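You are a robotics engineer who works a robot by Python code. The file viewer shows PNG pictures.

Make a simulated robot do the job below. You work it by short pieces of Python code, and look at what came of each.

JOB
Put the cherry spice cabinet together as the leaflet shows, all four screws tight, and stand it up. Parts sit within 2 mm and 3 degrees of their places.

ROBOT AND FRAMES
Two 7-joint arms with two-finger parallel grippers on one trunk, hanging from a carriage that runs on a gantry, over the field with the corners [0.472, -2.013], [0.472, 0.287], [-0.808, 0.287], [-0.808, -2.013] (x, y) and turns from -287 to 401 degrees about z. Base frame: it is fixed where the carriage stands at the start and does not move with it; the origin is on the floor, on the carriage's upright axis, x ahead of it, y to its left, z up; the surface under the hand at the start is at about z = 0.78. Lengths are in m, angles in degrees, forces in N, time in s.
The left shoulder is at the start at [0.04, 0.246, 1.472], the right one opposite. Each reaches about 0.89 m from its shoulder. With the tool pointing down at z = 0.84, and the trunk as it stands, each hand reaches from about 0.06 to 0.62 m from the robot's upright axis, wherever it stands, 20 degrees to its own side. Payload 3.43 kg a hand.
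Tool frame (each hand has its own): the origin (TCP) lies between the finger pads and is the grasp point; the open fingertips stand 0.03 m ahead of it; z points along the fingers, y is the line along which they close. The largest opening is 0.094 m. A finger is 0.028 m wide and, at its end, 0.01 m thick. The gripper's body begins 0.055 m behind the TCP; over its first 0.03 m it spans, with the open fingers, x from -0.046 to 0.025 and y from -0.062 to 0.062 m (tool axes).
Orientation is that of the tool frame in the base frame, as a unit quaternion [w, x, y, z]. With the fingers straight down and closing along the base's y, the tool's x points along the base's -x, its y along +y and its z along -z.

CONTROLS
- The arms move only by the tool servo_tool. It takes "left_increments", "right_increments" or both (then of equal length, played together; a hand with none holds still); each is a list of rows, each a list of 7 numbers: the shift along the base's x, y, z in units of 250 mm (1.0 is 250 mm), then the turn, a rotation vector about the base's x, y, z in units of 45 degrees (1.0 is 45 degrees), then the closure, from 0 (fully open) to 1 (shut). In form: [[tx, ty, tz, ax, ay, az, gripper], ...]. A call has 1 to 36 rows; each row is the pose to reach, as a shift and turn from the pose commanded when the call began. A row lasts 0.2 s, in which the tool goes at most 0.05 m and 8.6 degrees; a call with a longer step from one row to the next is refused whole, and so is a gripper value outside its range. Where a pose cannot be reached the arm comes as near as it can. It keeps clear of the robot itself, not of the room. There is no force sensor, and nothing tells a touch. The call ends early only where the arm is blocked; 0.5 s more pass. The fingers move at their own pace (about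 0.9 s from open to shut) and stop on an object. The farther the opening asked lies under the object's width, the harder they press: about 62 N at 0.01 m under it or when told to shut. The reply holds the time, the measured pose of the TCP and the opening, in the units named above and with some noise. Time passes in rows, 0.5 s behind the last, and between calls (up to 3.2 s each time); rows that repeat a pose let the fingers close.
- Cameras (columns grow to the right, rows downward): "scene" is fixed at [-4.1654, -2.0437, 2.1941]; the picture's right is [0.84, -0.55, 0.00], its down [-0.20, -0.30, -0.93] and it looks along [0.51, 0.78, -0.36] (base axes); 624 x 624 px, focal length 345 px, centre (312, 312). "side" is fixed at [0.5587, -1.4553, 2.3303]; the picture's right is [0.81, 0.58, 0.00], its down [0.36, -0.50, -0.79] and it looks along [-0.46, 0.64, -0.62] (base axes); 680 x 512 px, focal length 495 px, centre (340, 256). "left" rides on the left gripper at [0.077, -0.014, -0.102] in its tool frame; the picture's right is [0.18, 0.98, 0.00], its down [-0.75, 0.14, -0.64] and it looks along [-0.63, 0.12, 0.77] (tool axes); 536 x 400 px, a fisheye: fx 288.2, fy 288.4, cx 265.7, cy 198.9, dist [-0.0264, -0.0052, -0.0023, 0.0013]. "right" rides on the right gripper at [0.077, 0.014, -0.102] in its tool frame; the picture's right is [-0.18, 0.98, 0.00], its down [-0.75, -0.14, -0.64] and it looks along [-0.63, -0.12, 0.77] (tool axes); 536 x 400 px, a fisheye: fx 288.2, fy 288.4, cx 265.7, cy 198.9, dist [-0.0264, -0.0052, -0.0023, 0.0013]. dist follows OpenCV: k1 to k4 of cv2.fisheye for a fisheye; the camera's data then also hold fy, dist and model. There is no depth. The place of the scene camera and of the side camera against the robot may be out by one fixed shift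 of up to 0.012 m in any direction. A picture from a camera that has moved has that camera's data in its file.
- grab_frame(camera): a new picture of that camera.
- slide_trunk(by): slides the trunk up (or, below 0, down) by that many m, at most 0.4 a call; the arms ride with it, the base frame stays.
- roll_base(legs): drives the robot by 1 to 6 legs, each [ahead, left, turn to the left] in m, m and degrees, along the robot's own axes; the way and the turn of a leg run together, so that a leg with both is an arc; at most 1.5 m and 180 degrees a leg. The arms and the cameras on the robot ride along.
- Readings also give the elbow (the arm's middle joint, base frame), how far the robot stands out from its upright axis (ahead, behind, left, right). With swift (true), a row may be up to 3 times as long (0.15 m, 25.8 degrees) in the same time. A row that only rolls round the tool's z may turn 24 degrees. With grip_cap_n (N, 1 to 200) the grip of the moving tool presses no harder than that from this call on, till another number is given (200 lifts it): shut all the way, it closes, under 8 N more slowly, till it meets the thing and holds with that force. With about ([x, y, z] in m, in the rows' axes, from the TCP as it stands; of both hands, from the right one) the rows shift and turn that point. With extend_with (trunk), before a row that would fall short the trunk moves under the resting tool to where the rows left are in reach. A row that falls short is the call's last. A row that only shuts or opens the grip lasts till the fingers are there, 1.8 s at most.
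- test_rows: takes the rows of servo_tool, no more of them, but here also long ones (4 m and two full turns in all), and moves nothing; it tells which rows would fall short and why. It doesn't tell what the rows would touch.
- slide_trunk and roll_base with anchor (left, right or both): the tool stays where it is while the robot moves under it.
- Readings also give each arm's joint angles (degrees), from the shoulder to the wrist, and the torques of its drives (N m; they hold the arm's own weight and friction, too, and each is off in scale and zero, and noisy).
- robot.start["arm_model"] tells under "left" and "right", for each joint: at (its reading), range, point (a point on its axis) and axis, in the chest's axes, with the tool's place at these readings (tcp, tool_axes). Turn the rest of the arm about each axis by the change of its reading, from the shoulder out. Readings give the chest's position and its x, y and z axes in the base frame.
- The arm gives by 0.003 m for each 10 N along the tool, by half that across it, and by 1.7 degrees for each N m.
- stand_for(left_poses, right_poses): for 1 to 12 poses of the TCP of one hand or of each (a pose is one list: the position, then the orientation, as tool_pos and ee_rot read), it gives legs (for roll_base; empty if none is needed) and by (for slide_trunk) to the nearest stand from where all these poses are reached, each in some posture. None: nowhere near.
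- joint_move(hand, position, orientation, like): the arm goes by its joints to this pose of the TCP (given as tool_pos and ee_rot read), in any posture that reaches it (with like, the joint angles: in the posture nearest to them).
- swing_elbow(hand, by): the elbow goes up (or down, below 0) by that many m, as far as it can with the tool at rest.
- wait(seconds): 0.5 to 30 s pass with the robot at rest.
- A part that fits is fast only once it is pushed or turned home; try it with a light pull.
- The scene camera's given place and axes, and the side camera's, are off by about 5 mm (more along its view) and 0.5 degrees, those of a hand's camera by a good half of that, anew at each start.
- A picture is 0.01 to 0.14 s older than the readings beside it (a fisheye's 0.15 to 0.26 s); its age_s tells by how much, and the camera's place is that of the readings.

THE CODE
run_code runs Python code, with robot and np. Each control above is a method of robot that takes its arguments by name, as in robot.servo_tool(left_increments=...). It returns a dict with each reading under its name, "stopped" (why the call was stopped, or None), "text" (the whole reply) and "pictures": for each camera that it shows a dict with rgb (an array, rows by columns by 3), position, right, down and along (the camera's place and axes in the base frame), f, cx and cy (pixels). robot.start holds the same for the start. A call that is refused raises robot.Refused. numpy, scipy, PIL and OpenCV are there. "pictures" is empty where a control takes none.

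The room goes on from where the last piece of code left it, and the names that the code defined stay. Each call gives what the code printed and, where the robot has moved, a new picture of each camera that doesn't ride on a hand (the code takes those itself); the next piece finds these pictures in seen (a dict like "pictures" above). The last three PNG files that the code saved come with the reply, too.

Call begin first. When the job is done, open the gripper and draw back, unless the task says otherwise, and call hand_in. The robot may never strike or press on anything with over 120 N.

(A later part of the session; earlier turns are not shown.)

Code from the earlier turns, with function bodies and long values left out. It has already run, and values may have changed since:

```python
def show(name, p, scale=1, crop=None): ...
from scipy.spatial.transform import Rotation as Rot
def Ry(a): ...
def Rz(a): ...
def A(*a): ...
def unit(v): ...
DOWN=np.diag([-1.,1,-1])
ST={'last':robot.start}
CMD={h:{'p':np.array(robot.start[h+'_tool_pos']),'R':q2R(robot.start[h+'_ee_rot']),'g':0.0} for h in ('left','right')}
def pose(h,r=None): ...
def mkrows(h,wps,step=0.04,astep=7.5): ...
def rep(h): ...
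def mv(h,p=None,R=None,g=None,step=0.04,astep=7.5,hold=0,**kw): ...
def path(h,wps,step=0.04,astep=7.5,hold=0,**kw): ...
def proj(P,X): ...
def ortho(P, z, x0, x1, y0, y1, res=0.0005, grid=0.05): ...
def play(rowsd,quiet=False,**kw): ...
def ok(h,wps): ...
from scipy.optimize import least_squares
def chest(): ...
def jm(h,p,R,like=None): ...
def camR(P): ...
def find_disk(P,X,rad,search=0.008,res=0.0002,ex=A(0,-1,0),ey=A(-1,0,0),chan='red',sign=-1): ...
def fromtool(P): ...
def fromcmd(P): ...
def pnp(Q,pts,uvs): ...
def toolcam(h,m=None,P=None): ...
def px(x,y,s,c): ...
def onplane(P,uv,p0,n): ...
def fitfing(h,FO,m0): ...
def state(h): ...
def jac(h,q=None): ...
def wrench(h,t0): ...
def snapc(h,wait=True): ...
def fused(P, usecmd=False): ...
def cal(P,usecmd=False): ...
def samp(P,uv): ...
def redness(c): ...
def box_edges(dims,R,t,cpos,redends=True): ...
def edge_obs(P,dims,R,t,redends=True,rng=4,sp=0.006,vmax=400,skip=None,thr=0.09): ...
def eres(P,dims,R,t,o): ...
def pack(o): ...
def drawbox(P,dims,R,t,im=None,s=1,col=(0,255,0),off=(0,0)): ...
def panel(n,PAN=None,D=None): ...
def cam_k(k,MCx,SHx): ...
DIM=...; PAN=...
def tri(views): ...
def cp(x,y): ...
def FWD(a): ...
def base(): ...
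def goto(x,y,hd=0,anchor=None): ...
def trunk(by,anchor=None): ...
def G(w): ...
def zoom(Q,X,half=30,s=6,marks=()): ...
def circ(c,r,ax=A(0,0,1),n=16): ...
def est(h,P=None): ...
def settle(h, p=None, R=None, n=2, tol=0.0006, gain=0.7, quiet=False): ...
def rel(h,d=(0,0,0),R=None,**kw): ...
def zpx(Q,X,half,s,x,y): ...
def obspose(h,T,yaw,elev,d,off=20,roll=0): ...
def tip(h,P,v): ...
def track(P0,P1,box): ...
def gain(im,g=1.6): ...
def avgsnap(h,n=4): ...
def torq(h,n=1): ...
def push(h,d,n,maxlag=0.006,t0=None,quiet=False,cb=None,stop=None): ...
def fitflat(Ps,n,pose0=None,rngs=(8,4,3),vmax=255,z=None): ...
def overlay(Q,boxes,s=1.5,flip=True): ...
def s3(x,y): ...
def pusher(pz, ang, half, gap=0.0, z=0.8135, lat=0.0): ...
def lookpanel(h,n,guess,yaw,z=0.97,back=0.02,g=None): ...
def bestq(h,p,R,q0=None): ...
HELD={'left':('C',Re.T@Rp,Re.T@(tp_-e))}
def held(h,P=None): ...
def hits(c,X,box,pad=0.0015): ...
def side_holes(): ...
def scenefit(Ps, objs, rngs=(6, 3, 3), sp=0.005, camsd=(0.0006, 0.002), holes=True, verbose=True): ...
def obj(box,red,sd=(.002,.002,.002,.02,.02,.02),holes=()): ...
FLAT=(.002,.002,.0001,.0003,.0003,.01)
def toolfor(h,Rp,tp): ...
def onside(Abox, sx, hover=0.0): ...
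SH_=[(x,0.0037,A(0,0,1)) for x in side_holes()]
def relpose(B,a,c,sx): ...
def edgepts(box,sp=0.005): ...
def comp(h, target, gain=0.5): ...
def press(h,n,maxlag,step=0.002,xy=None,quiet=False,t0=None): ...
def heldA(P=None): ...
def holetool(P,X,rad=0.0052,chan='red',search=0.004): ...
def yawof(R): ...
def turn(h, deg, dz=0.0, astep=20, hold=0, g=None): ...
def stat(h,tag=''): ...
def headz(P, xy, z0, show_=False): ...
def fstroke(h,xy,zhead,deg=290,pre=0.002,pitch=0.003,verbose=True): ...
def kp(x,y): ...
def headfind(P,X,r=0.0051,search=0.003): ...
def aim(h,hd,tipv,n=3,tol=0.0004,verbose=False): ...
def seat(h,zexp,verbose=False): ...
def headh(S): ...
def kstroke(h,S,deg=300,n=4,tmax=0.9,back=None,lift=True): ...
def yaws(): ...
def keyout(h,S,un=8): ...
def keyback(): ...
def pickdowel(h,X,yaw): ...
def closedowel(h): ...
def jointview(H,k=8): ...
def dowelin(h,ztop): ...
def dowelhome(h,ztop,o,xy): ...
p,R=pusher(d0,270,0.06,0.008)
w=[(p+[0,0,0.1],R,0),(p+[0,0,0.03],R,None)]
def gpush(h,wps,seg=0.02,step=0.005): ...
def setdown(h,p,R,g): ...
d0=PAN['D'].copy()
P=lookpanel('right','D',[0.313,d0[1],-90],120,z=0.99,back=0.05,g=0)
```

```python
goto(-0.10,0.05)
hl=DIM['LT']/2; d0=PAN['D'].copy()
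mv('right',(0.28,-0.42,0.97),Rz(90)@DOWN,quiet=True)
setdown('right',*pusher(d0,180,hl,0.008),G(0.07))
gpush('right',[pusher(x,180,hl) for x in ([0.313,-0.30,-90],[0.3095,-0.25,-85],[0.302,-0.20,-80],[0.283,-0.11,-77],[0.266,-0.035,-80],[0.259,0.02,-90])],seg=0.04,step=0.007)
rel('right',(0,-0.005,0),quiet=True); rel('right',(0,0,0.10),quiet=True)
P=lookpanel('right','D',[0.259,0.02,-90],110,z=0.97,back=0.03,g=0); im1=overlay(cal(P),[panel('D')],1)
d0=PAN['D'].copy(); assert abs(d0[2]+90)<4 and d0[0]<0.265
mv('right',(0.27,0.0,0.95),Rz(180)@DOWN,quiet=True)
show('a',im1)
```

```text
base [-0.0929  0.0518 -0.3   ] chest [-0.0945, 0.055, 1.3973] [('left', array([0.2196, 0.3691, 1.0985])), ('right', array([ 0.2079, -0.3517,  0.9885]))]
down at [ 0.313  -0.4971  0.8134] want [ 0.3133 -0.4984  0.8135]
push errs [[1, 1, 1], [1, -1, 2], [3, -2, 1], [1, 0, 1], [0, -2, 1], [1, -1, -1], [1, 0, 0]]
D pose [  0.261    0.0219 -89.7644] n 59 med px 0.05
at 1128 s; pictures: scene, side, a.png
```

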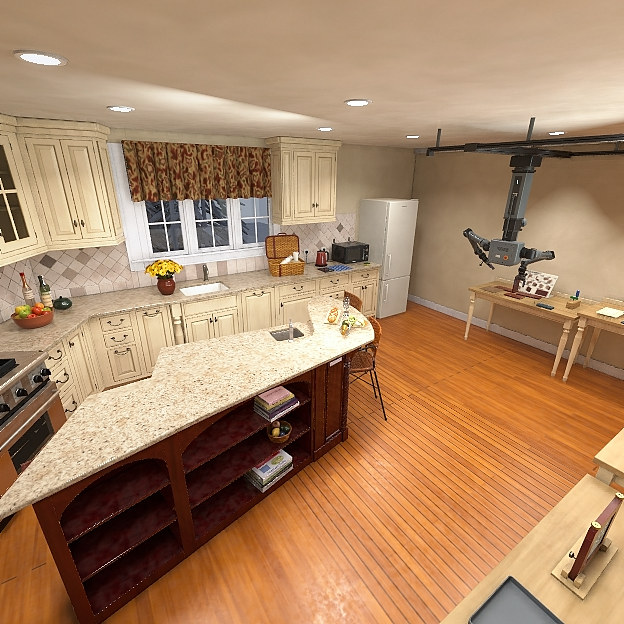

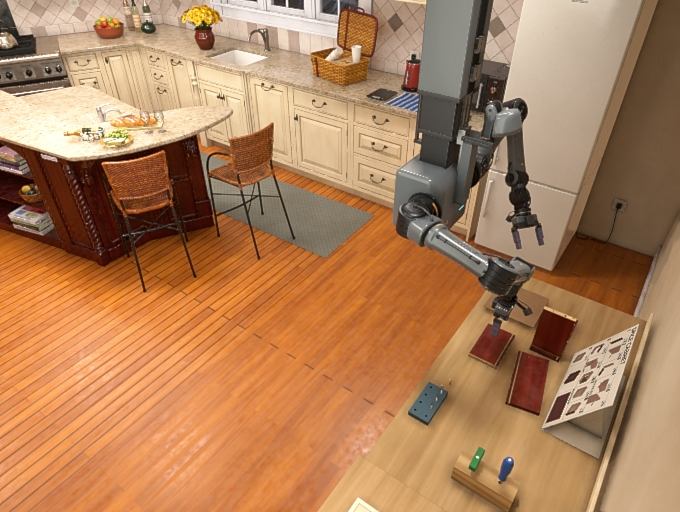

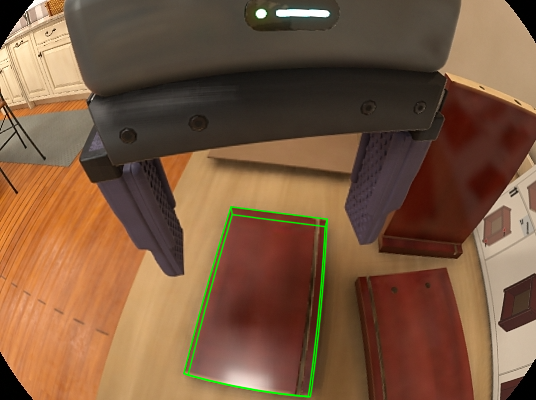

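```python
setdown('right',*pusher([d0[0],0.012,-90],270,0.06,0.005),0)
gpush('right',[pusher([0.120,0.012,-90],270,0.06)],seg=0.03,step=0.006)
rel('right',(0.005,0,0),quiet=True); rel('right',(0,0,0.12),quiet=True)
P=lookpanel('right','D',[0.12,0.022,-90],150,back=0.06); im1=overlay(cal(P),[panel('D')],1)
mv('right',(0.27,-0.27,1.08),Rz(150)@DOWN,0,quiet=True)
goto(-0.50,-0.10); trunk(1.286-chest()[0][2])
def edgepick(n,phi,q0):
    d,Rp,tp_=panel(n); pk=A(0.1065-0.034,PAN[n][1],0.788); R=FWD(phi); p=A(-0.12,pk[1]+0.08,0.85)
    jm('left',p,R,bestq('left',p,R,q0))
    mv('left',pk-[0.06,0,0],g=G(0.05),hold=1,quiet=True); mv('left',pk,step=0.01,quiet=True); settle('left',pk,R,n=2,quiet=True)
    mv('left',g=G(0.026),hold=1,quiet=True); mv('left',g=1,hold=4)
    e,Re=est('left'); tr=Re.T@(tp_-e); tr[1]=0; HELD['left']=(n,R.T@Rp,tr)
    rel('left',(0,0,0.03),step=0.005,hold=1,quiet=True); rel('left',(0,0,0.03),step=0.01,quiet=True)
    P=snapc('left'); return overlay(cal(P),[held('left',P)],1)
im2=edgepick('D',90,[-5,6,-39,75,41,16,106])
show('a',np.hstack([im1,im2]))
```

```text
down at [0.34   0.0138 0.8137] want [0.34   0.012  0.8135]
push errs [[2, -1, 1], [1, 1, 2], [1, -1, 1], [1, -1, 1], [2, 0, 0]]
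D pose [  0.1239   0.0224 -89.7709] n 51 med px 0.38
base [-0.5122 -0.0999 -0.2   ] chest [-0.5154, -0.0983, 1.3957] [('left', array([-0.1991,  0.2158,  1.0986])), ('right', array([-0.1463, -0.4209,  1.0771]))]
chest [-0.5142, -0.0988, 1.287] [('left', array([-0.2002,  0.2164,  0.9898])), ('right', array([-0.1469, -0.4209,  0.9674]))]
left p [-0.119   0.1017  0.8496] err mm [ 1.  -0.7 -0.4] rot [-0.1  0.1 -0.1] open 0.0941 q [-24.4, 23.7, -36.1, 104.6, 43.1, 11.8, 104.9] t 1156.0
left p [0.0725 0.0228 0.7898] err mm [-0.3 -0.2  2.4] rot [0.1 0.1 0. ] open 0.0202 q [7.2, 1.6, -33.6, 61.2, 34.8, 16.6, 107.5] t 1164.4
at 1167 s; pictures: scene, side, a.png
```

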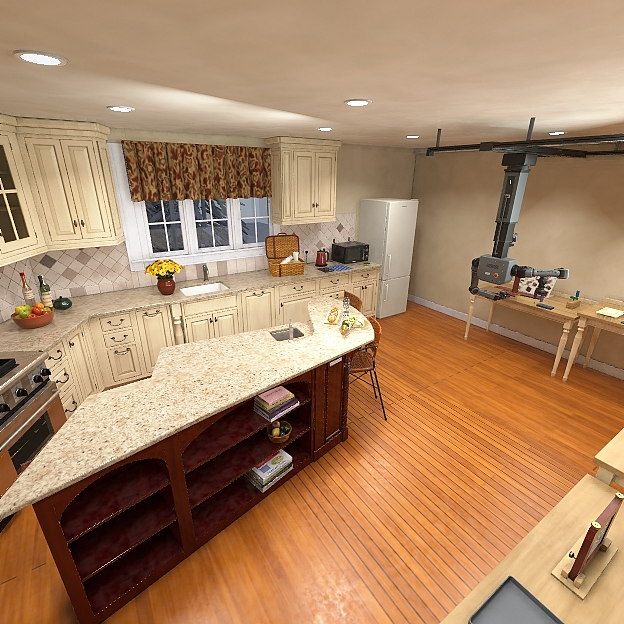

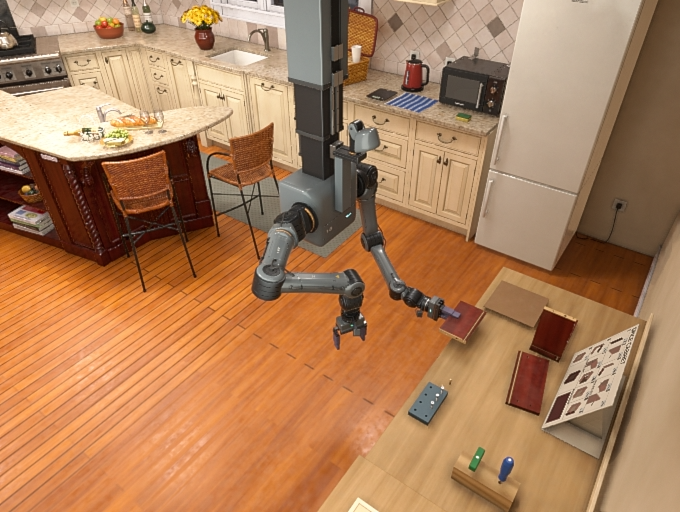

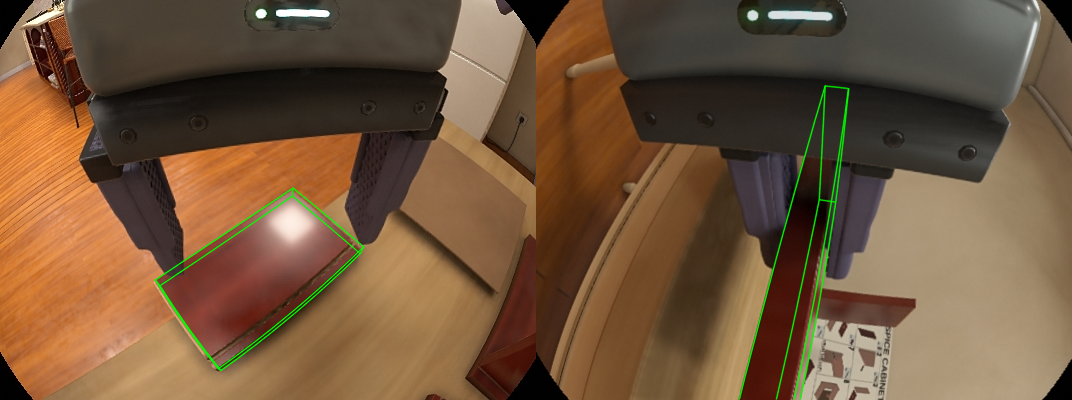

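```python
trunk(0.12)
b=chest()[0]; pL=b+A(0.43,-0.01,-0.46); RL=Rz(-30)@FWD(180)
w=[(b+A(0.52,0.05,-0.44),FWD(130),None),(pL,RL,None)]
assert ok('left',w); path('left',w,step=0.02,astep=5,quiet=True)
goto(-0.29,0.06)
P=snapc('left'); d,Rp,tp_=held('left',P); print(Rp,tp_)
RR=Rz(150)@DOWN; up=Rp[:,0]*np.sign(Rp[2,0]); gp=tp_+Rp[:,1]*0.020+up*(DIM['LT']/2-0.035)
w=[(CMD['right']['p']*[1,1,0]+[0,0,gp[2]+0.10],None,0),(gp+[0,0,0.09]-Rp[:,1]*0.03,RR,0)]
assert ok('right',w); path('right',w,hold=1)
P2=avgsnap('right',2); Q=cal(P2); ce=tp_+up*DIM['LT']/2
hs=[find_disk(Q,ce+Rp[:,1]*y,r,0.005,chan='gray')[:2] for y,r in((0.02,0.0043),(-0.025,0.0028))]; print([(np.round(Rp.T@(h_[0]-ce)*1000,1),h_[1]) for h_ in hs])
show('a',overlay(Q,[(d,Rp,tp_)],1.1))
```

```text
chest [-0.5131, -0.0988, 1.4012] [('left', array([0.0713, 0.0221, 0.9677])), ('right', array([-0.147 , -0.4202,  1.0877]))]
base [-0.2853  0.0548  0.1   ] chest [-0.2838, 0.055, 1.4065] [('left', array([0.1489, 0.0471, 0.9405])), ('right', array([ 0.0835, -0.2639,  1.0884]))]
[[-0.      0.8647 -0.5023]
 [-0.0028 -0.5023 -0.8647]
 [-1.      0.0014  0.0024]] [0.1935 0.0212 0.9401]
right p [0.1867 0.025  1.0972] err mm [ 1.9 -1.4 -1.1] rot [ 0.1 -0.1 -0. ] open 0.0935 q [99.2, 12.0, -110.3, 93.3, -71.1, 7.7, 21.3] t 1180.3
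[(array([ 0. , 20.3,  0.7]), 0.975554883480072), (array([  0. , -24.5,   0.6]), 0.9849389791488647)]
at 1181 s; pictures: scene, side, a.png
```

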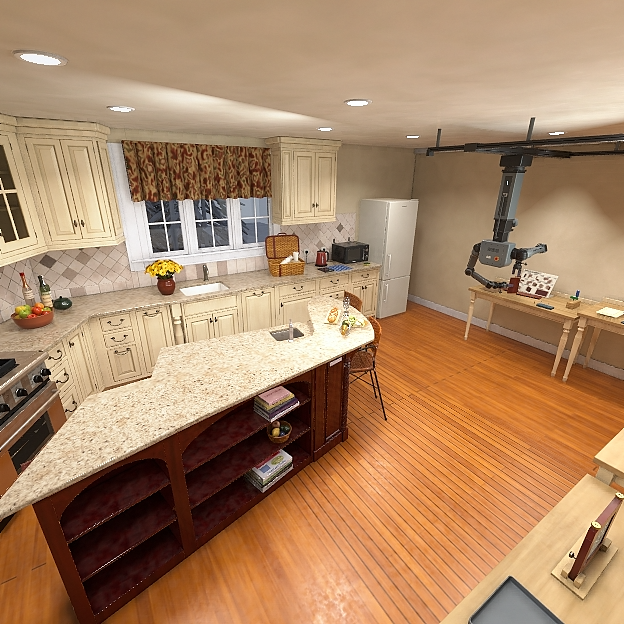

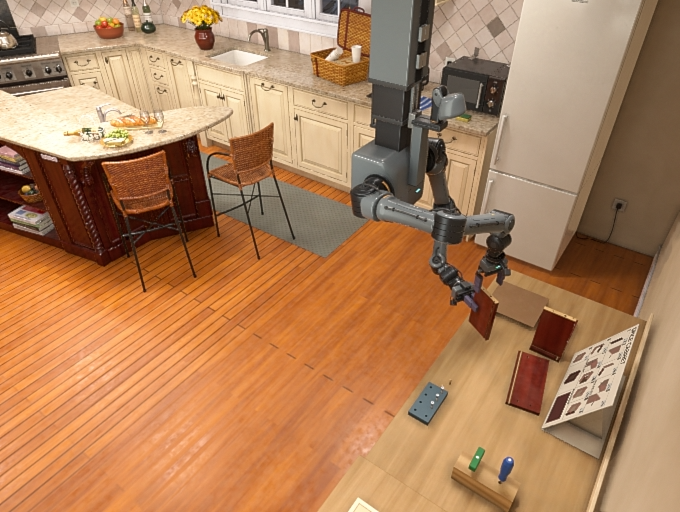

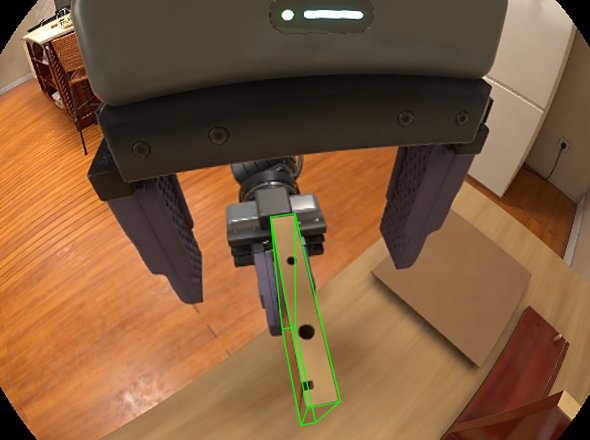

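```python
mv('right',gp+[0,0,0.09],quiet=True); mv('right',gp+[0,0,0.02],g=G(0.05),step=0.015,quiet=True); mv('right',gp,step=0.01,quiet=True); settle('right',gp,n=1,quiet=True)
mv('right',g=G(0.026),hold=1,quiet=True); mv('right',g=1,hold=4)
assert 0.018<ST['last']['right_opening']<0.022
P=snapc('left'); d,Rp,tp_=held('left',P); e,Re=est('right'); tr=Re.T@(tp_-e); tr[1]=0; HELD['right']=('D',Re.T@Rp,tr); print(HELD['right'])
mv('left',g=G(0.06),hold=2,quiet=True); rel('left',CMD['left']['R']@A(0,0,-0.07),step=0.02,quiet=True)
b=chest()[0]; w=[(CMD['left']['p']+[-0.02,0.20,0.04],Rz(-30)@Ry(-60)@DOWN,0),(b+A(0.30,0.33,-0.38),Rz(-50)@Ry(-55)@DOWN,0)]
assert ok('left',w); path('left',w,quiet=True)
w=[(A(b[0]+0.44,b[1]+0.02,1.05),Rz(179)@DOWN,None)]; assert ok('right',w); path('right',w,step=0.02,astep=5,quiet=True)
goto(-0.17,0.28); goto(0.03,0.28)
Rp,tq=onside(panel('A'),-1,0.0235)
if Rp[:,0]@held('right')[1][:,0]<0: print('flip?')
p,R=toolfor('right',Rp,tq); print(p,yawof(R))
w=[(p+[0,0,0.04],R,None),(p,R,None)]; assert ok('right',w); path('right',w,step=0.01); rel('right',(0,0,-0.0005),quiet=True); settle('right',p,R,n=1)
J=panel('A')[2]+panel('A')[1]@A(-0.115,0,0.03)
V=[]
for yaw,el in((-88,20),(-20,16)):
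    p,R=obspose('left',J,yaw,el,0.27,off=22)
    w=[(p+R@A(0,0,-0.05)+[0,0,0.03],R,0),(p,R,0)]
    if yaw!=-88:
        pm,Rm=obspose('left',J,-50,20,0.31,off=22); w=[(pm,Rm,0)]+w
    assert ok('left',w); path('left',w,hold=1,quiet=True); V.append(avgsnap('left',2))
Rc,tc=onside(panel('A'),1); boxC=(panel('C')[0],Rc,tc)
B,Qs=scenefit(V,{'A':obj(panel('A'),True,FLAT,SH_),'D':obj(held('right'),False,(.002,.001,.002,.003,.01,.003)),'C':obj(boxC,False,(.001,.001,.0005,.003,.003,.01))})
dd,dR=relpose(B,'A','D',-1)
hA=B['A'][2]+B['A'][1]@A(-0.115,0.02,0.008)
mk=[edgepts(B['A']),edgepts(B['D']),circ(hA,.004),circ(hA+[0,0,.018],.004)]
show('a',gain(np.hstack([zoom(Qs[0],hA+[-.02,0,0.01],75,5,mk)[::-1,::-1][150:600],zoom(Qs[1],hA+[-.04,0,0.01],45,5,mk)[::-1,::-1]])))
```

```text
right p [0.2105 0.0121 1.009 ] err mm [ 0.8 -0.9 -0.9] rot [-0.  0. -0.] open 0.0201 q [90.8, 10.1, -116.0, 82.7, -64.4, 3.9, 13.6] t 1187.7
('D', array([[ 0.0007,  1.    , -0.003 ],
       [ 0.0013,  0.003 ,  1.    ],
       [ 1.    , -0.0007, -0.0013]]), array([-0.0198,  0.    ,  0.0681]))
base [-0.1717  0.2808  0.    ] chest [-0.1697, 0.2818, 1.4051] [('left', array([0.1307, 0.6112, 1.0225])), ('right', array([0.2708, 0.2996, 1.0494]))]
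base [ 0.0308  0.2802 -0.6   ] chest [0.0325, 0.2793, 1.4052] [('left', array([0.3359, 0.6086, 1.0228])), ('right', array([0.4735, 0.2955, 1.0507]))]
[0.4705 0.3456 0.9908] 179.0967694077178
right p [0.4689 0.346  0.9897] err mm [-1.6  0.4 -1.1] rot [-0.1 -0.2 -0.1] open 0.0201 q [89.3, -6.9, -118.3, 78.4, -62.1, 4.7, -2.6] t 1202.9
  settle right [ 1.1 -0.8  1.6] [0.1  0.12 0.17]
  settle right [1.7 0.7 1.6] [0.11 0.12 0.16]
edges [(0, 'A', 37, 0.08), (0, 'D', 41, 0.06), (1, 'A', 53, 0.17), (1, 'D', 18, 0.07), (1, 'C', 16, 0.11)] holes []
   A [ 1.  -0.2 -0. ] [-0.    0.    0.96] sd [0.8 0.9 0.1] [0.02 0.02 0.21]
   D [-0.5 -0.2  0.9] [-0.01  0.25 -0.04] sd [0.7 0.7 0.4] [0.13 0.22 0.17]
   C [ 2.2  0.4 -0. ] [ 0.   -0.01 -0.29] sd [1.2 1.1 0.5] [0.17 0.16 0.67]
   0 [-0.1  2.1  0.1] [-0.01 -0.19 -0.08] sd [0.6 0.8 0.4] [0.09 0.21 0.12]
   1 [-0.3 -0.5 -5. ] [ 0.01  0.01 -0.05] sd [0.6 0.7 0.8] [0.09 0.11 0.11]
dowel hole off mm (side axes) [ 1.46 -1.42 22.68] screw hole [ 0.55 -1.41 22.78] rot [-0.13  0.12 -1.16]
at 1211 s; pictures: scene, side, a.png
```

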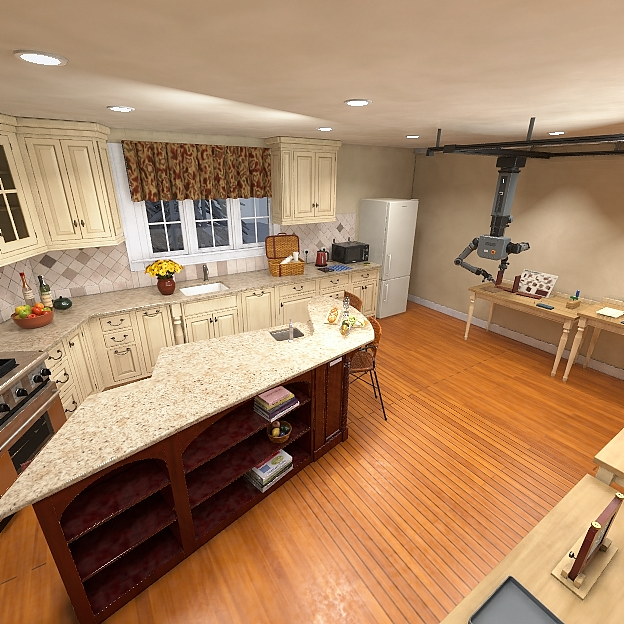

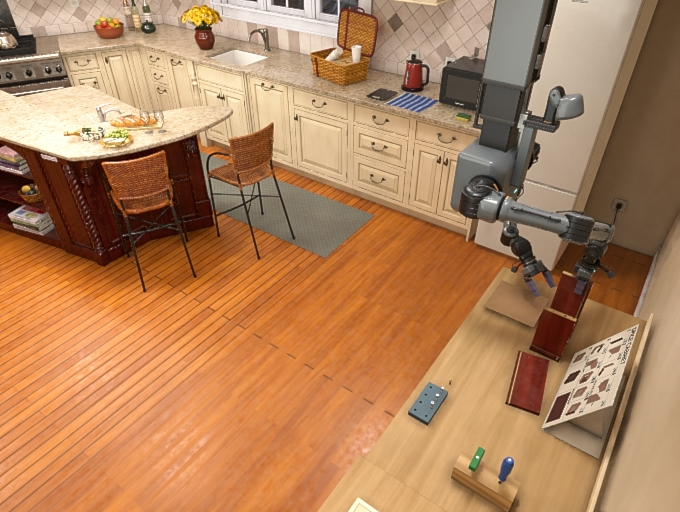

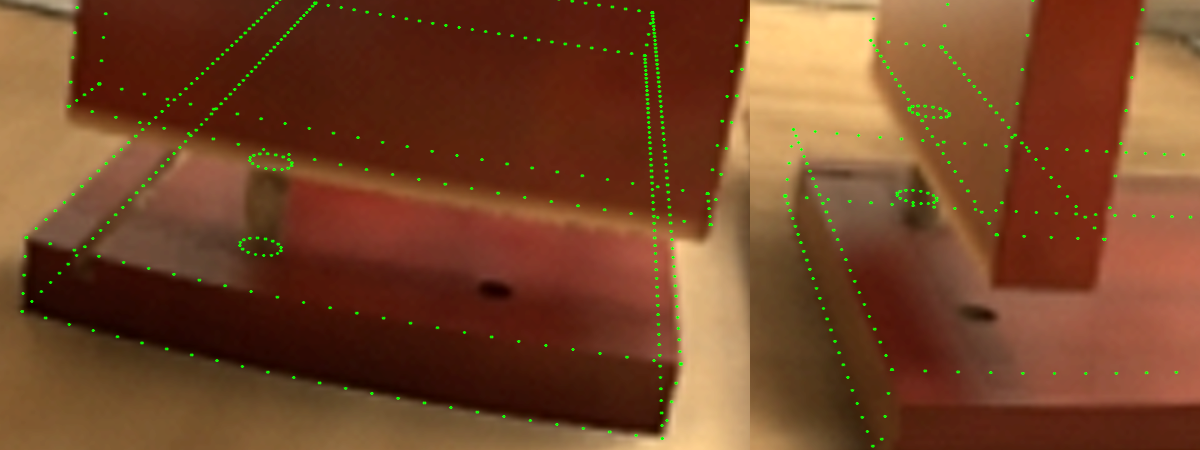

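```python
import inspect
def scenefit(Ps,objs,rngs=(6,3,3),sp=0.005,camsd=(0.0006,0.002),verbose=True,occ=()):
    names=list(objs); Q0=[cal(P) for P in Ps]; x=np.zeros(6*(len(names)+len(Ps)))
    sd=np.r_[np.concatenate([objs[n]['sd'] for n in names]),np.tile([camsd[0]]*3+[camsd[1]]*3,len(Ps))]
    def un(x):
        x=x.reshape(-1,6); B={n:(objs[n]['d'],Rot.from_rotvec(x[i,3:]).as_matrix()@objs[n]['R'],objs[n]['t']+x[i,:3]) for i,n in enumerate(names)}
        Qs=[]
        for k,Q in enumerate(Q0):
            y=x[len(names)+k]; Qn=dict(Q); Qn['position']=Q['position']+y[:3]; Qn['right'],Qn['down'],Qn['along']=(Rot.from_rotvec(y[3:]).as_matrix()@camR(Q)).T; Qs.append(Qn)
        return B,Qs
    def red(b,n):   # the red skin is a little smaller than the body
        return (np.array(b[0])-(A(.0005,.0006,0) if objs[n]['red'] else A(.002,.0006,0)),b[1],b[2])
    for Q in Q0: samp(Q,np.zeros((1,1,2)))
    def rob(r,c=0.5): return np.sign(r)*c*np.sqrt(np.log1p((r/c)**2))
    for rng in rngs:
        B,Qs=un(x); EO=[]; HO=[]
        for k,Q in enumerate(Qs):
            for n in names:
                o=edge_obs(Q,*red(B[n],n),redends=objs[n]['red'],rng=rng,sp=sp,vmax=255)
                if o:
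                    S,uv,nr=pack(o); X=B[n][2]+(S*np.array(B[n][0])/2)@B[n][1].T; keep=np.ones(len(S),bool)
                    for b2 in [B[n2] for n2 in names if n2!=n]+list(occ): keep&=~hits(Q['position'],X,b2)
                    if keep.sum(): EO.append((k,n,(S[keep],uv[keep],nr[keep])))
                for hl_,rad,nrm in objs[n].get('holes',[]):
                    d,R,t=B[n]; X=t+R@hl_; nn=R@nrm; uv=proj(Q,X)
                    if not(8<uv[0]<528 and 6<uv[1]<250) or unit(Q['position']-X)@nn<0.25: continue
                    ex=R[:,1]; ey=np.cross(nn,ex)
                    Y,sc,_=find_disk(Q,X,rad,0.004,ex=ex,ey=ey,chan='red' if objs[n]['red'] else 'gray')
                    if Y is not None and sc>0.8: HO.append((k,n,hl_,proj(Q,Y)))
        def f(x):
            B,Qs=un(x)
            return np.concatenate([rob(eres(Qs[k],*red(B[n],n),o))*0.4 for k,n,o in EO]+[rob(proj(Qs[k],B[n][2]+B[n][1]@hl_)-uv)*1.5 for k,n,hl_,uv in HO]+[x/sd*0.25])
        s=least_squares(f,x,x_scale=0.001); x=s.x
    B,Qs=un(x); cov=np.sqrt(np.diag(np.linalg.inv(s.jac.T@s.jac))).reshape(-1,6)*0.25
    if verbose:
        print('edges',[(k,n,len(o[0]),round(float(np.median(np.abs(eres(Qs[k],*red(B[n],n),o)))),2)) for k,n,o in EO],'holes',[(k,n) for k,n,_,_ in HO])
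        for i,n in enumerate(names+list(range(len(Ps)))): print('  ',n,np.round(x[6*i:6*i+3]*1000,1),np.round(np.degrees(x[6*i+3:6*i+6]),2))
    return B,Qs
SHEET=((0.224,0.217,0.004),np.eye(3),A(0.255,0.3165,0.802))
p,R=obspose('left',J,3,20,0.27,off=22); w=[(p,R,0)]; assert ok('left',w); path('left',w,hold=1,quiet=True); V.append(avgsnap('left',2))
B,Qs=scenefit(V,{'A':obj(panel('A'),True,FLAT,[SH_[1]]),'D':obj(held('right'),False,(.002,.001,.002,.003,.01,.003)),'C':obj(boxC,False,(.002,.002,.0005,.003,.003,.01))},occ=[SHEET])
dd,dR=relpose(B,'A','D',-1)
def jointzoom(B,Qs,hA,names):
    mk=[edgepts(B[n]) for n in names]+[circ(hA,.004),circ(hA+[0,0,.018],.004),circ(hA-B['A'][1][:,1]*0.045,.0037)]
    show('a',gain(np.hstack([zoom(Qs[0],hA+[-.02,0,0.01],75,5,mk)[::-1,::-1][150:600]]+[zoom(Q,hA+[-.04,0,0.01],45,5,mk)[::-1,::-1][:,50:400] for Q in Qs[1:]])))
hA=B['A'][2]+B['A'][1]@A(-0.115,0.02,0.008); jointzoom(B,Qs,hA,'AD')
```

```text
edges [(0, 'A', 37, 0.11), (0, 'D', 39, 0.09), (1, 'A', 11, 0.03), (1, 'D', 18, 0.05), (1, 'C', 15, 0.11), (2, 'A', 10, 0.05), (2, 'D', 21, 0.08), (2, 'C', 3, 0.13)] holes [(0, 'A')]
   A [ 0.7 -0.5  0. ] [-0.    0.    0.98]
   D [-0.4 -0.1 -0.1] [ 0.04  0.36 -0.09]
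   C [ 2.2  0.1 -0. ] [-0.01 -0.   -0.33]
   0 [-0.1  0.7 -0.1] [ 0.03 -0.06 -0.03]
   1 [-0.2 -0.2 -0.1] [ 0.03  0.01 -0.06]
   2 [ 0.1 -0.3 -0.1] [-0.01 -0.   -0.03]
dowel hole off mm (side axes) [ 1.07 -1.28 21.62] screw hole [ 0.1  -1.27 21.81] rot [-0.08  0.24 -1.23]
at 1213 s; pictures: scene, side, a.png
```

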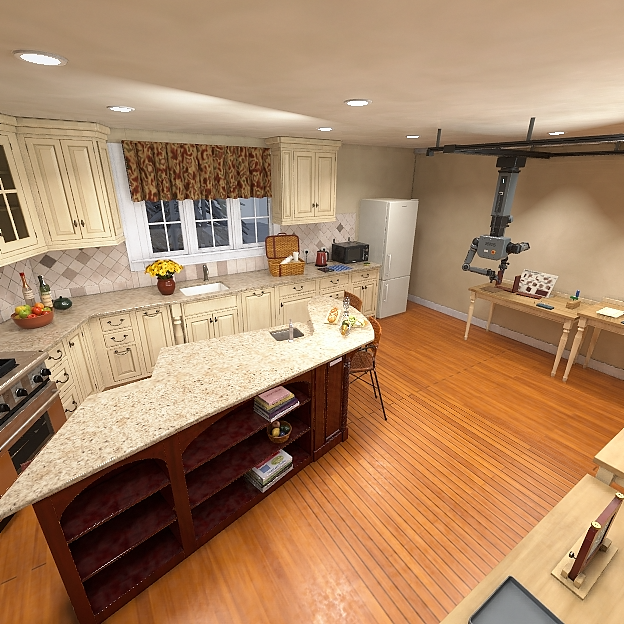

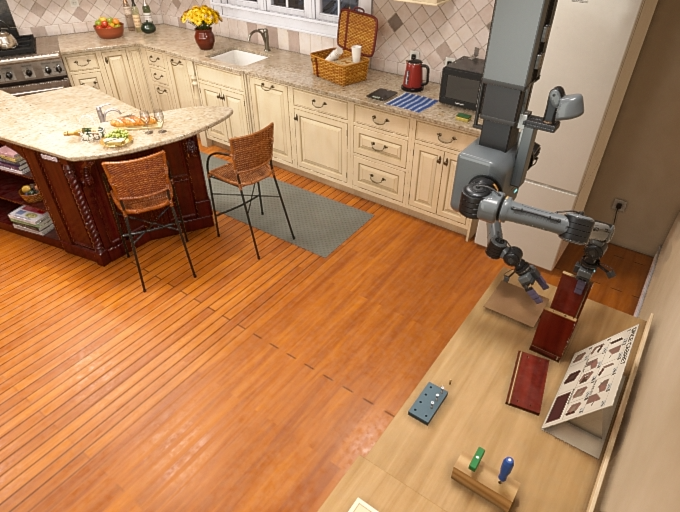

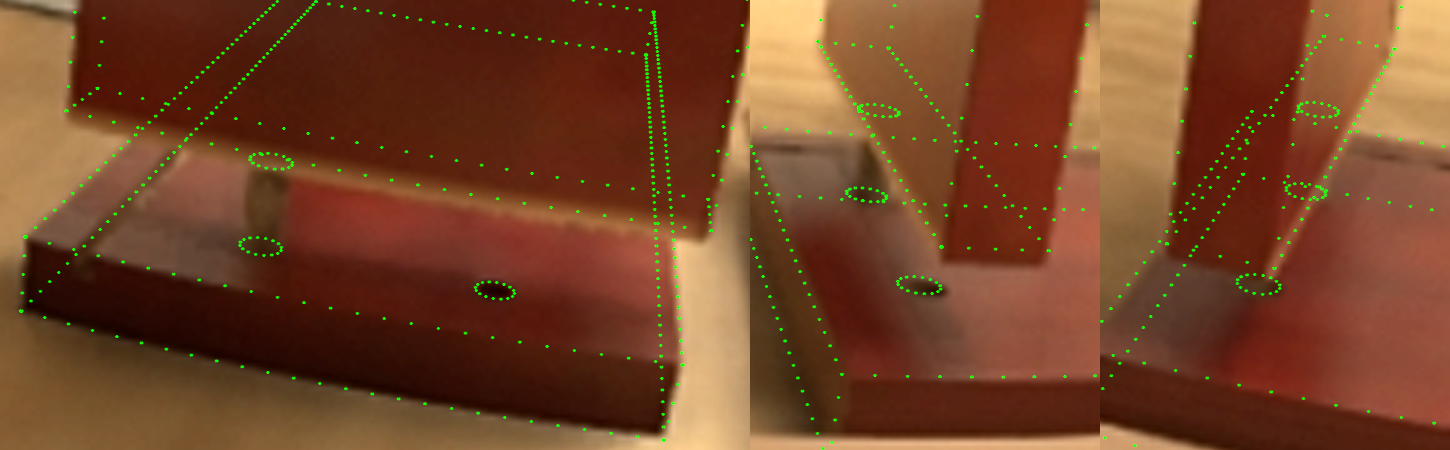

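```python
PAN['A']=A(B['A'][2][0],B['A'][2][1],np.degrees(np.arctan2(B['A'][1][1,0],B['A'][1][0,0])))
p,R=obspose('left',J,-20,16,0.27,off=22); mv('left',p,R,quiet=True)
rel('right',(0.0012,0.0008,0.001),R=Rz(1.1),quiet=True,hold=1)
z0=est('right')[0][2]; print('z0',z0); xy0=est('right')[0]
o=push('right',(0,0,-0.002),14,maxlag=0.005,quiet=True); print([(round((x[0][2]-z0)*1000,1),round(x[1]*1000,1)) for x in o])
PL=avgsnap('left',2); show('a',gain(zoom(cal(PL),hA+[-.04,0,0.01],45,5)[::-1,::-1]))
```

```text
z0 0.9900516177489146
[(np.float64(-1.5), np.float64(-1.9)), (np.float64(-3.5), np.float64(-1.9)), (np.float64(-4.8), np.float64(-1.2)), (np.float64(-5.5), np.float64(0.1)), (np.float64(-6.5), np.float64(1.1)), (np.float64(-6.9), np.float64(2.7)), (np.float64(-8.6), np.float64(3.0)), (np.float64(-9.5), np.float64(4.1)), (np.float64(-10.8), np.float64(4.8)), (np.float64(-13.3), np.float64(4.3)), (np.float64(-13.4), np.float64(6.2))]
at 1221 s; pictures: scene, side, a.png
```

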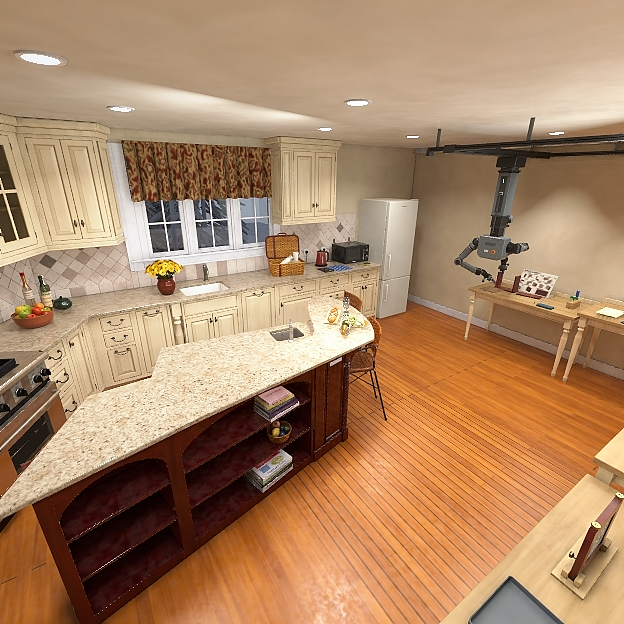

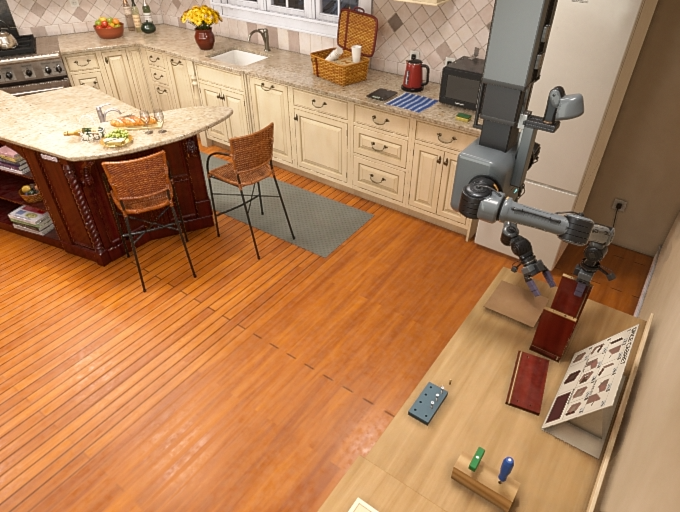

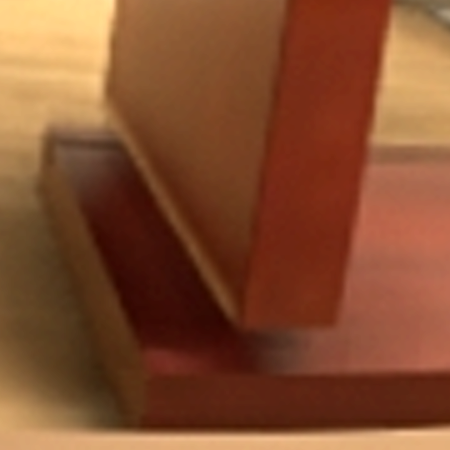

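```python
o=press('right',16,0.0155,0.002,xy=xy0,quiet=True); print([(round((x[0][2]-z0)*1000,1),round(x[1]*1000,1)) for x in o])
e=o[-1][0]; mv('right',A(e[0],e[1],e[2]+0.0005),step=0.004,quiet=True)
mv('right',g=G(0.045),hold=2,quiet=True); rel('right',(0,0,0.085),step=0.015,quiet=True)
dA,RA,tA=panel('A'); cA=tA+RA@A(-0.115,0.004,0)
mv('right',A(cA[0],cA[1],1.043),g=1,hold=4,quiet=True); settle('right',A(cA[0],cA[1],1.043),n=1,quiet=True)
c0=CMD['right']['p'].copy(); o=press('right',16,0.021,0.0025,quiet=True); print([(round(x[0][2]-0.03,4),round(x[1]*1000,1)) for x in o])
mv('right',c0+[0,0,0.01],step=0.005,quiet=True)
PL=avgsnap('left',3); show('a',gain(zoom(cal(PL),hA+[-.06,0,0.005],35,6)[::-1,::-1]))
```

```text
[(np.float64(-13.5), np.float64(8.1)), (np.float64(-14.8), np.float64(8.8)), (np.float64(-15.0), np.float64(10.7)), (np.float64(-16.8), np.float64(10.8)), (np.float64(-17.7), np.float64(11.9)), (np.float64(-18.8), np.float64(12.8)), (np.float64(-19.4), np.float64(14.2)), (np.float64(-20.8), np.float64(14.8)), (np.float64(-21.4), np.float64(16.2))]
[(np.float64(1.0099), np.float64(-1.6)), (np.float64(1.0068), np.float64(-2.2)), (np.float64(1.0041), np.float64(-2.4)), (np.float64(1.0028), np.float64(-1.3)), (np.float64(1.0034), np.float64(1.8)), (np.float64(1.0034), np.float64(4.3)), (np.float64(1.0028), np.float64(6.2)), (np.float64(1.0029), np.float64(8.9)), (np.float64(1.003), np.float64(11.4)), (np.float64(1.0033), np.float64(14.2)), (np.float64(1.0036), np.float64(17.0)), (np.float64(1.0035), np.float64(19.4)), (np.float64(1.0035), np.float64(21.9))]
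at 1243 s; pictures: scene, side, a.png
```

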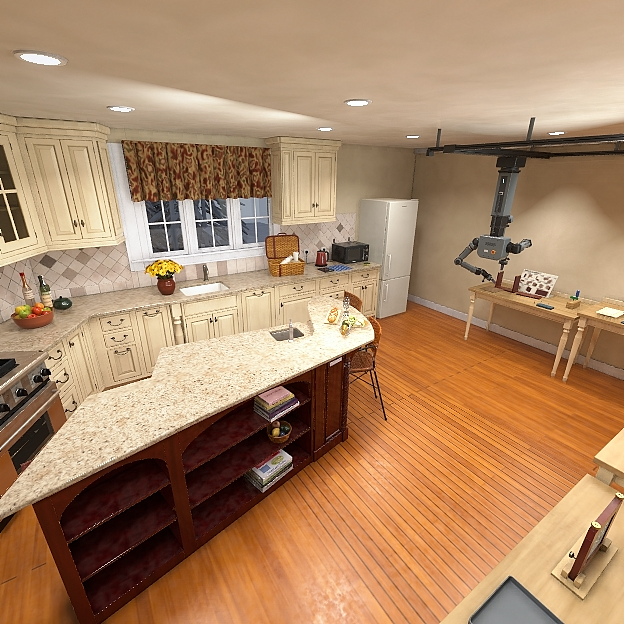

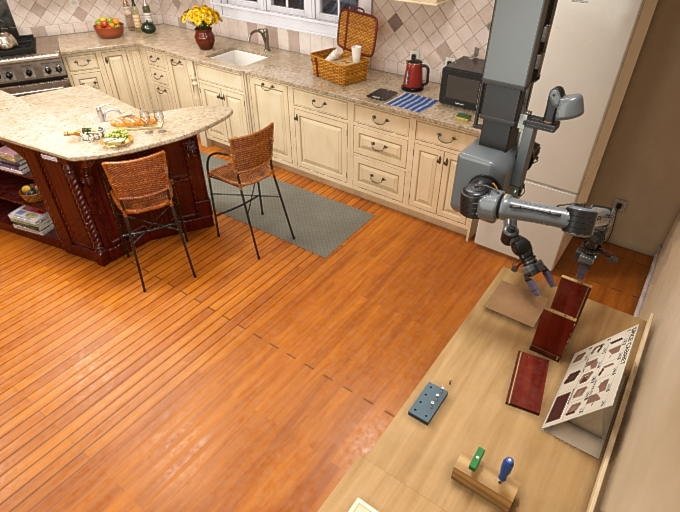

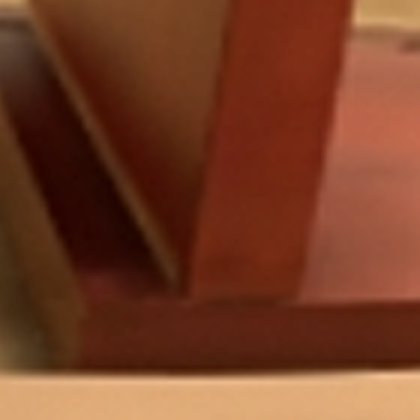

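```python
DIM['LT']=0.207
path('left',[(CMD['left']['p']+[-0.03,0.10,0.08],None,0),((0.33,0.60,1.08),Rz(-30)@Ry(-55)@DOWN,0)],quiet=True)
def endholes(h,Abox,ztop,poses):
    dA,RA,tA=Abox; out={}
    for p,R in poses:
        w=[(p,R,0)]; assert ok(h,w); path(h,w,hold=1,quiet=True); P=avgsnap(h,2); Q=cal(P); res=[]
        for sx in (1,-1):
            for y,r in ((0.02,0.0043),(-0.025,0.0028)):
                X=tA+RA@A(sx*0.115,y,0); X[2]=ztop; uv=proj(Q,X)
                Y,sc,_=find_disk(Q,X,r,0.004,chan='gray')
                if Y is not None and sc>0.85 and 6<uv[1]<250: out.setdefault((sx,y),[]).append(Y); res.append(np.round(RA.T@(Y-X)*1000,1)[:2].tolist())
                else: res.append(None)
        print(res)
    return out,P
tA=panel('A')[2]
EH,P=endholes('right',panel('A'),1.003,[(A(0.42,0.23,1.12),Rz(180)@DOWN),(A(0.47,0.21,1.12),Rz(90)@DOWN),(A(0.47,0.23,1.11),Rz(10)@DOWN)])
show('a',P['rgb'][::-1,::-1])
```

```text
[[0.9, 1.6], [0.8, 1.6], [0.2, 0.9], [0.4, 0.9]]
[None, None, [2.2, -0.0], [2.6, 0.2]]
[[-0.7, 0.2], [-0.7, 0.1], [-1.3, -0.6], [-1.1, -0.7]]
at 1254 s; pictures: scene, side, a.png
```

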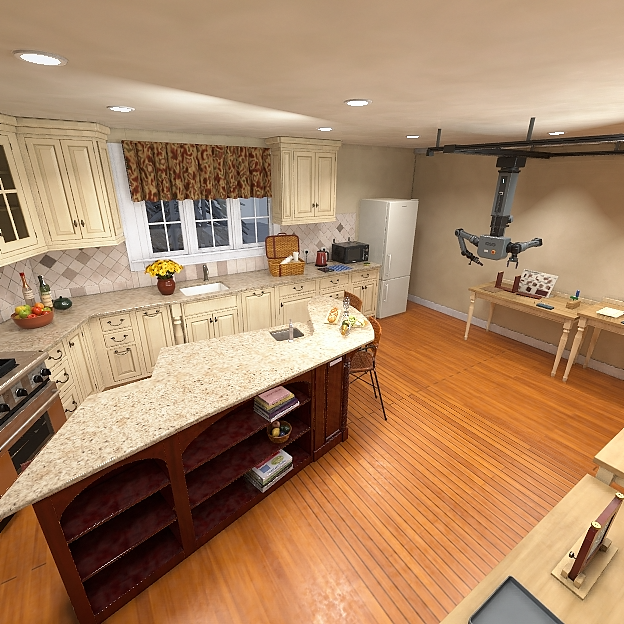

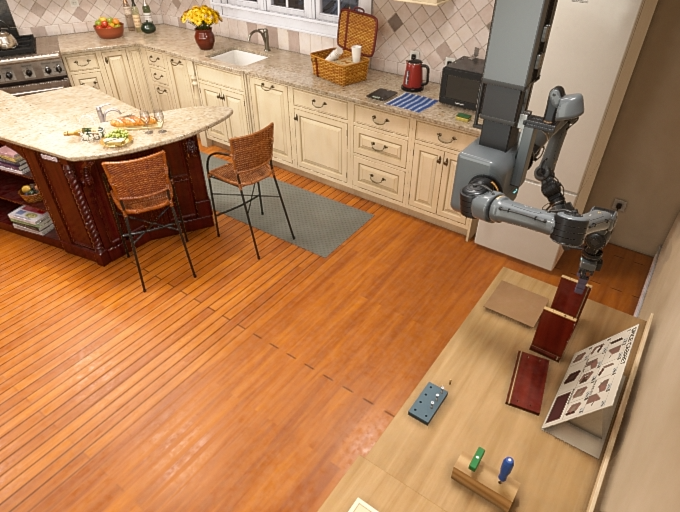

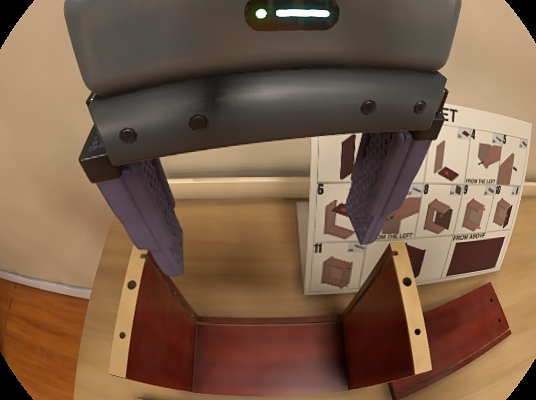

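```python
w=[((0.40,0.05,1.14),Rz(70)@DOWN,0),((0.36,-0.10,1.16),Rz(120)@DOWN,0)]; assert ok('right',w); path('right',w,quiet=True)
goto(-0.22,-0.02); trunk(1.325-chest()[0][2])
def frontgrip(Abox,sx,z,phi,depth=0.042,flip=False):
    dA,RA,tA=Abox; fw=RA[:,1]*[1,1,0]; yaw=np.degrees(np.arctan2(fw[1],fw[0]))
    g=tA+RA@A(sx*0.115,-0.06+depth,0); g[2]=z
    return g,Rz(yaw)@FWD(phi),yaw
PAN['A'][0]+=0.0003
gL,RL,yawA=frontgrip(panel('A'),1,0.878,0)
p0=gL-RL[:,2]*0.15+[0,0,0.07]
w=[(p0,Rz(yawA)@FWD(180),0),(p0,Rz(yawA)@FWD(270),0),(p0,RL,0),(gL-RL[:,2]*0.11,RL,0)]
assert ok('left',w); path('left',w,hold=1,quiet=True)
mv('left',gL,g=G(0.05),step=0.012,quiet=True); settle('left',gL,RL,n=2,quiet=True)
mv('left',g=G(0.026),hold=1,quiet=True); mv('left',g=1,hold=4)
dA,RA,tA=panel('A'); Rp,tq=onside(panel('A'),1)
e,Re=est('left'); HELD['left']=('C',Re.T@Rp,Re.T@(tq-e)); HA_=(Re.T@RA,Re.T@(tA-e))
def shorts(Abox): return [(panel('C')[0],)+onside(Abox,s) for s in (1,-1)]
rel('left',(0,0,0.025),step=0.003,hold=2)
P=avgsnap('left',2); bA=heldA(P); show('a',overlay(cal(P),[bA]+shorts(bA),1.2,False))
```

```text
base [-0.2263 -0.013  -0.2   ] chest [-0.2252, -0.0093, 1.4134] [('left', array([0.0695, 0.3133, 1.0825])), ('right', array([ 0.1001, -0.3891,  1.1599]))]
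chest [-0.2255, -0.0105, 1.3258] [('left', array([0.0695, 0.3116, 0.9928])), ('right', array([ 0.1002, -0.3896,  1.0716]))]
left p [0.4313 0.1148 0.8778] err mm [ 0.6 -0.8  0. ] rot [-0.  -0.2 -0.1] open 0.0201 q [29.5, 12.3, -70.9, 53.7, 53.1, -9.1, -133.3] t 1278.3
left p [0.4322 0.1169 0.9029] err mm [1.5 1.3 0.1] rot [-0.1  0.1 -0.3] open 0.0202 q [30.0, 15.9, -70.8, 61.6, 52.5, -13.1, -136.2] t 1281.4
at 1282 s; pictures: scene, side, a.png
```

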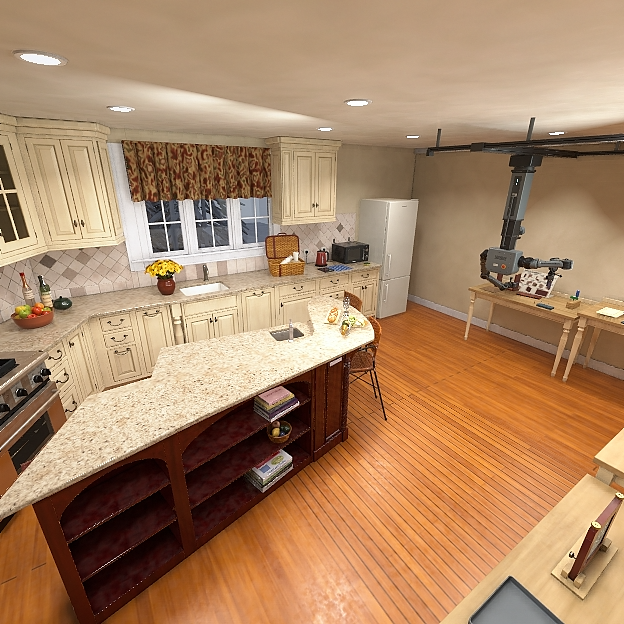

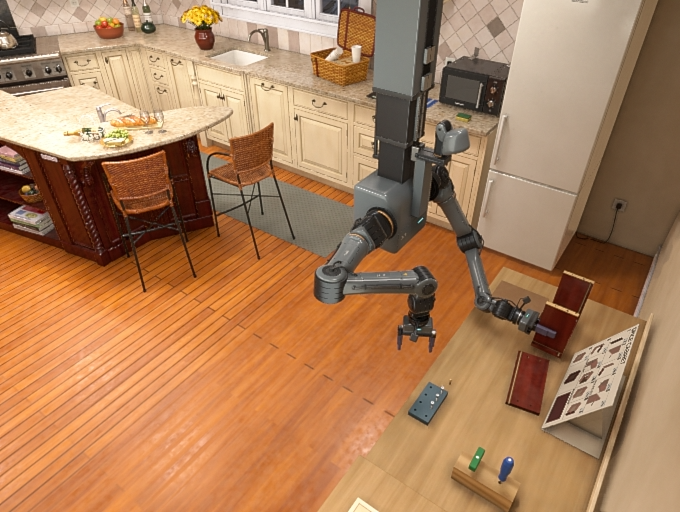

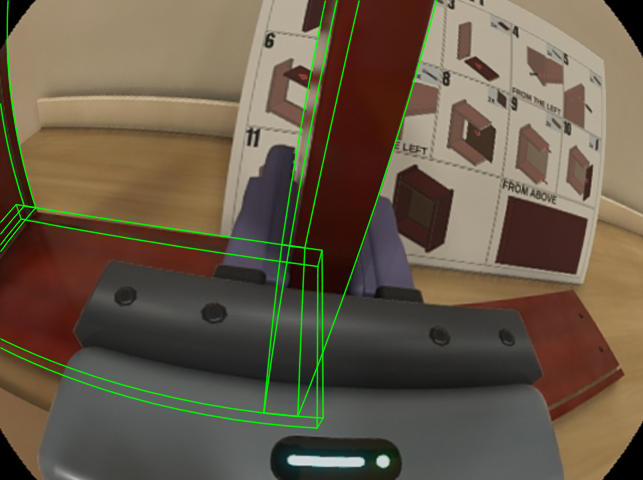

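```python
rel('left',(-0.02,0,0.045),step=0.01,quiet=True)
trunk(0.105)
pf=A(0.30,0.10,1.09); Y=Rz(-10)
w=[(pf,Y@FWD(0),None),(pf,Y@FWD(-90),None),(pf,Y@FWD(-180),None)]
assert ok('left',w)
path('left',w[:1],step=0.012,astep=3,quiet=True); path('left',w[1:2],astep=4); path('left',w[2:],astep=4,hold=1)
RS=Rz(-15)@FWD(180); pS=A(0.31,0.112,0.925)
w=[(pS,RS,None)]; assert ok('left',w); path('left',w,step=0.012,astep=3,quiet=True); settle('left',pS,RS,n=1)
o=push('left',(0,0,-0.0015),20,maxlag=0.002,quiet=True); print([(round(x[0][2],4),round(x[1]*1000,1)) for x in o]); rep('left')
bA=heldA(); print(bA[2],bA[1])
```

```text
chest [-0.2267, -0.0107, 1.4268] [('left', array([0.4117, 0.1154, 1.052 ])), ('right', array([ 0.0998, -0.3893,  1.1762]))]
left p [0.2989 0.1033 1.0897] err mm [-1.1  3.3 -0.3] rot [ 0.5 -0.  -0.1] open 0.0202 q [13.2, 32.6, -64.2, 105.1, 51.0, -15.4, -67.7] t 1293.5
left p [0.2974 0.1005 1.0893] err mm [-2.6  0.5 -0.7] rot [ 0.4  0.4 -0.4] open 0.0202 q [2.5, 26.6, -48.6, 106.9, 39.1, -11.3, 15.8] t 1298.8
  settle left [0.7 0.3 0.7] [-0.22 -0.33 -0.11]
  settle left [ 1.4 -0.6  0.3] [-0.03 -0.    0.33]
[(np.float64(0.9246), np.float64(0.5)), (np.float64(0.9226), np.float64(0.1)), (np.float64(0.9206), np.float64(-0.4)), (np.float64(0.9207), np.float64(1.2)), (np.float64(0.9199), np.float64(1.9)), (np.float64(0.9172), np.float64(0.7)), (np.float64(0.9159), np.float64(0.9)), (np.float64(0.913), np.float64(-0.5)), (np.float64(0.912), np.float64(0.0)), (np.float64(0.9098), np.float64(-0.7)), (np.float64(0.9085), np.float64(-0.5)), (np.float64(0.9064), np.float64(-1.1)), (np.float64(0.9047), np.float64(-1.3)), (np.float64(0.9046), np.float64(0.1)), (np.float64(0.9045), np.float64(1.5)), (np.float64(0.9038), np.float64(2.2))]
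left p [0.3106 0.1117 0.9048] err mm [ 0.1 -0.5  3.3] rot [-0.4  0.5 -0.4] open 0.0202 q [6.4, 16.0, -49.2, 64.9, 35.1, 19.0, 31.9] t 1313.0
[ 0.2974 -0.0029  0.9952] [[ 0.2664  0.9639 -0.0009]
 [ 0.9638 -0.2664 -0.0105]
 [-0.0103  0.002  -0.9999]]
at 1313 s; pictures: scene, side
```

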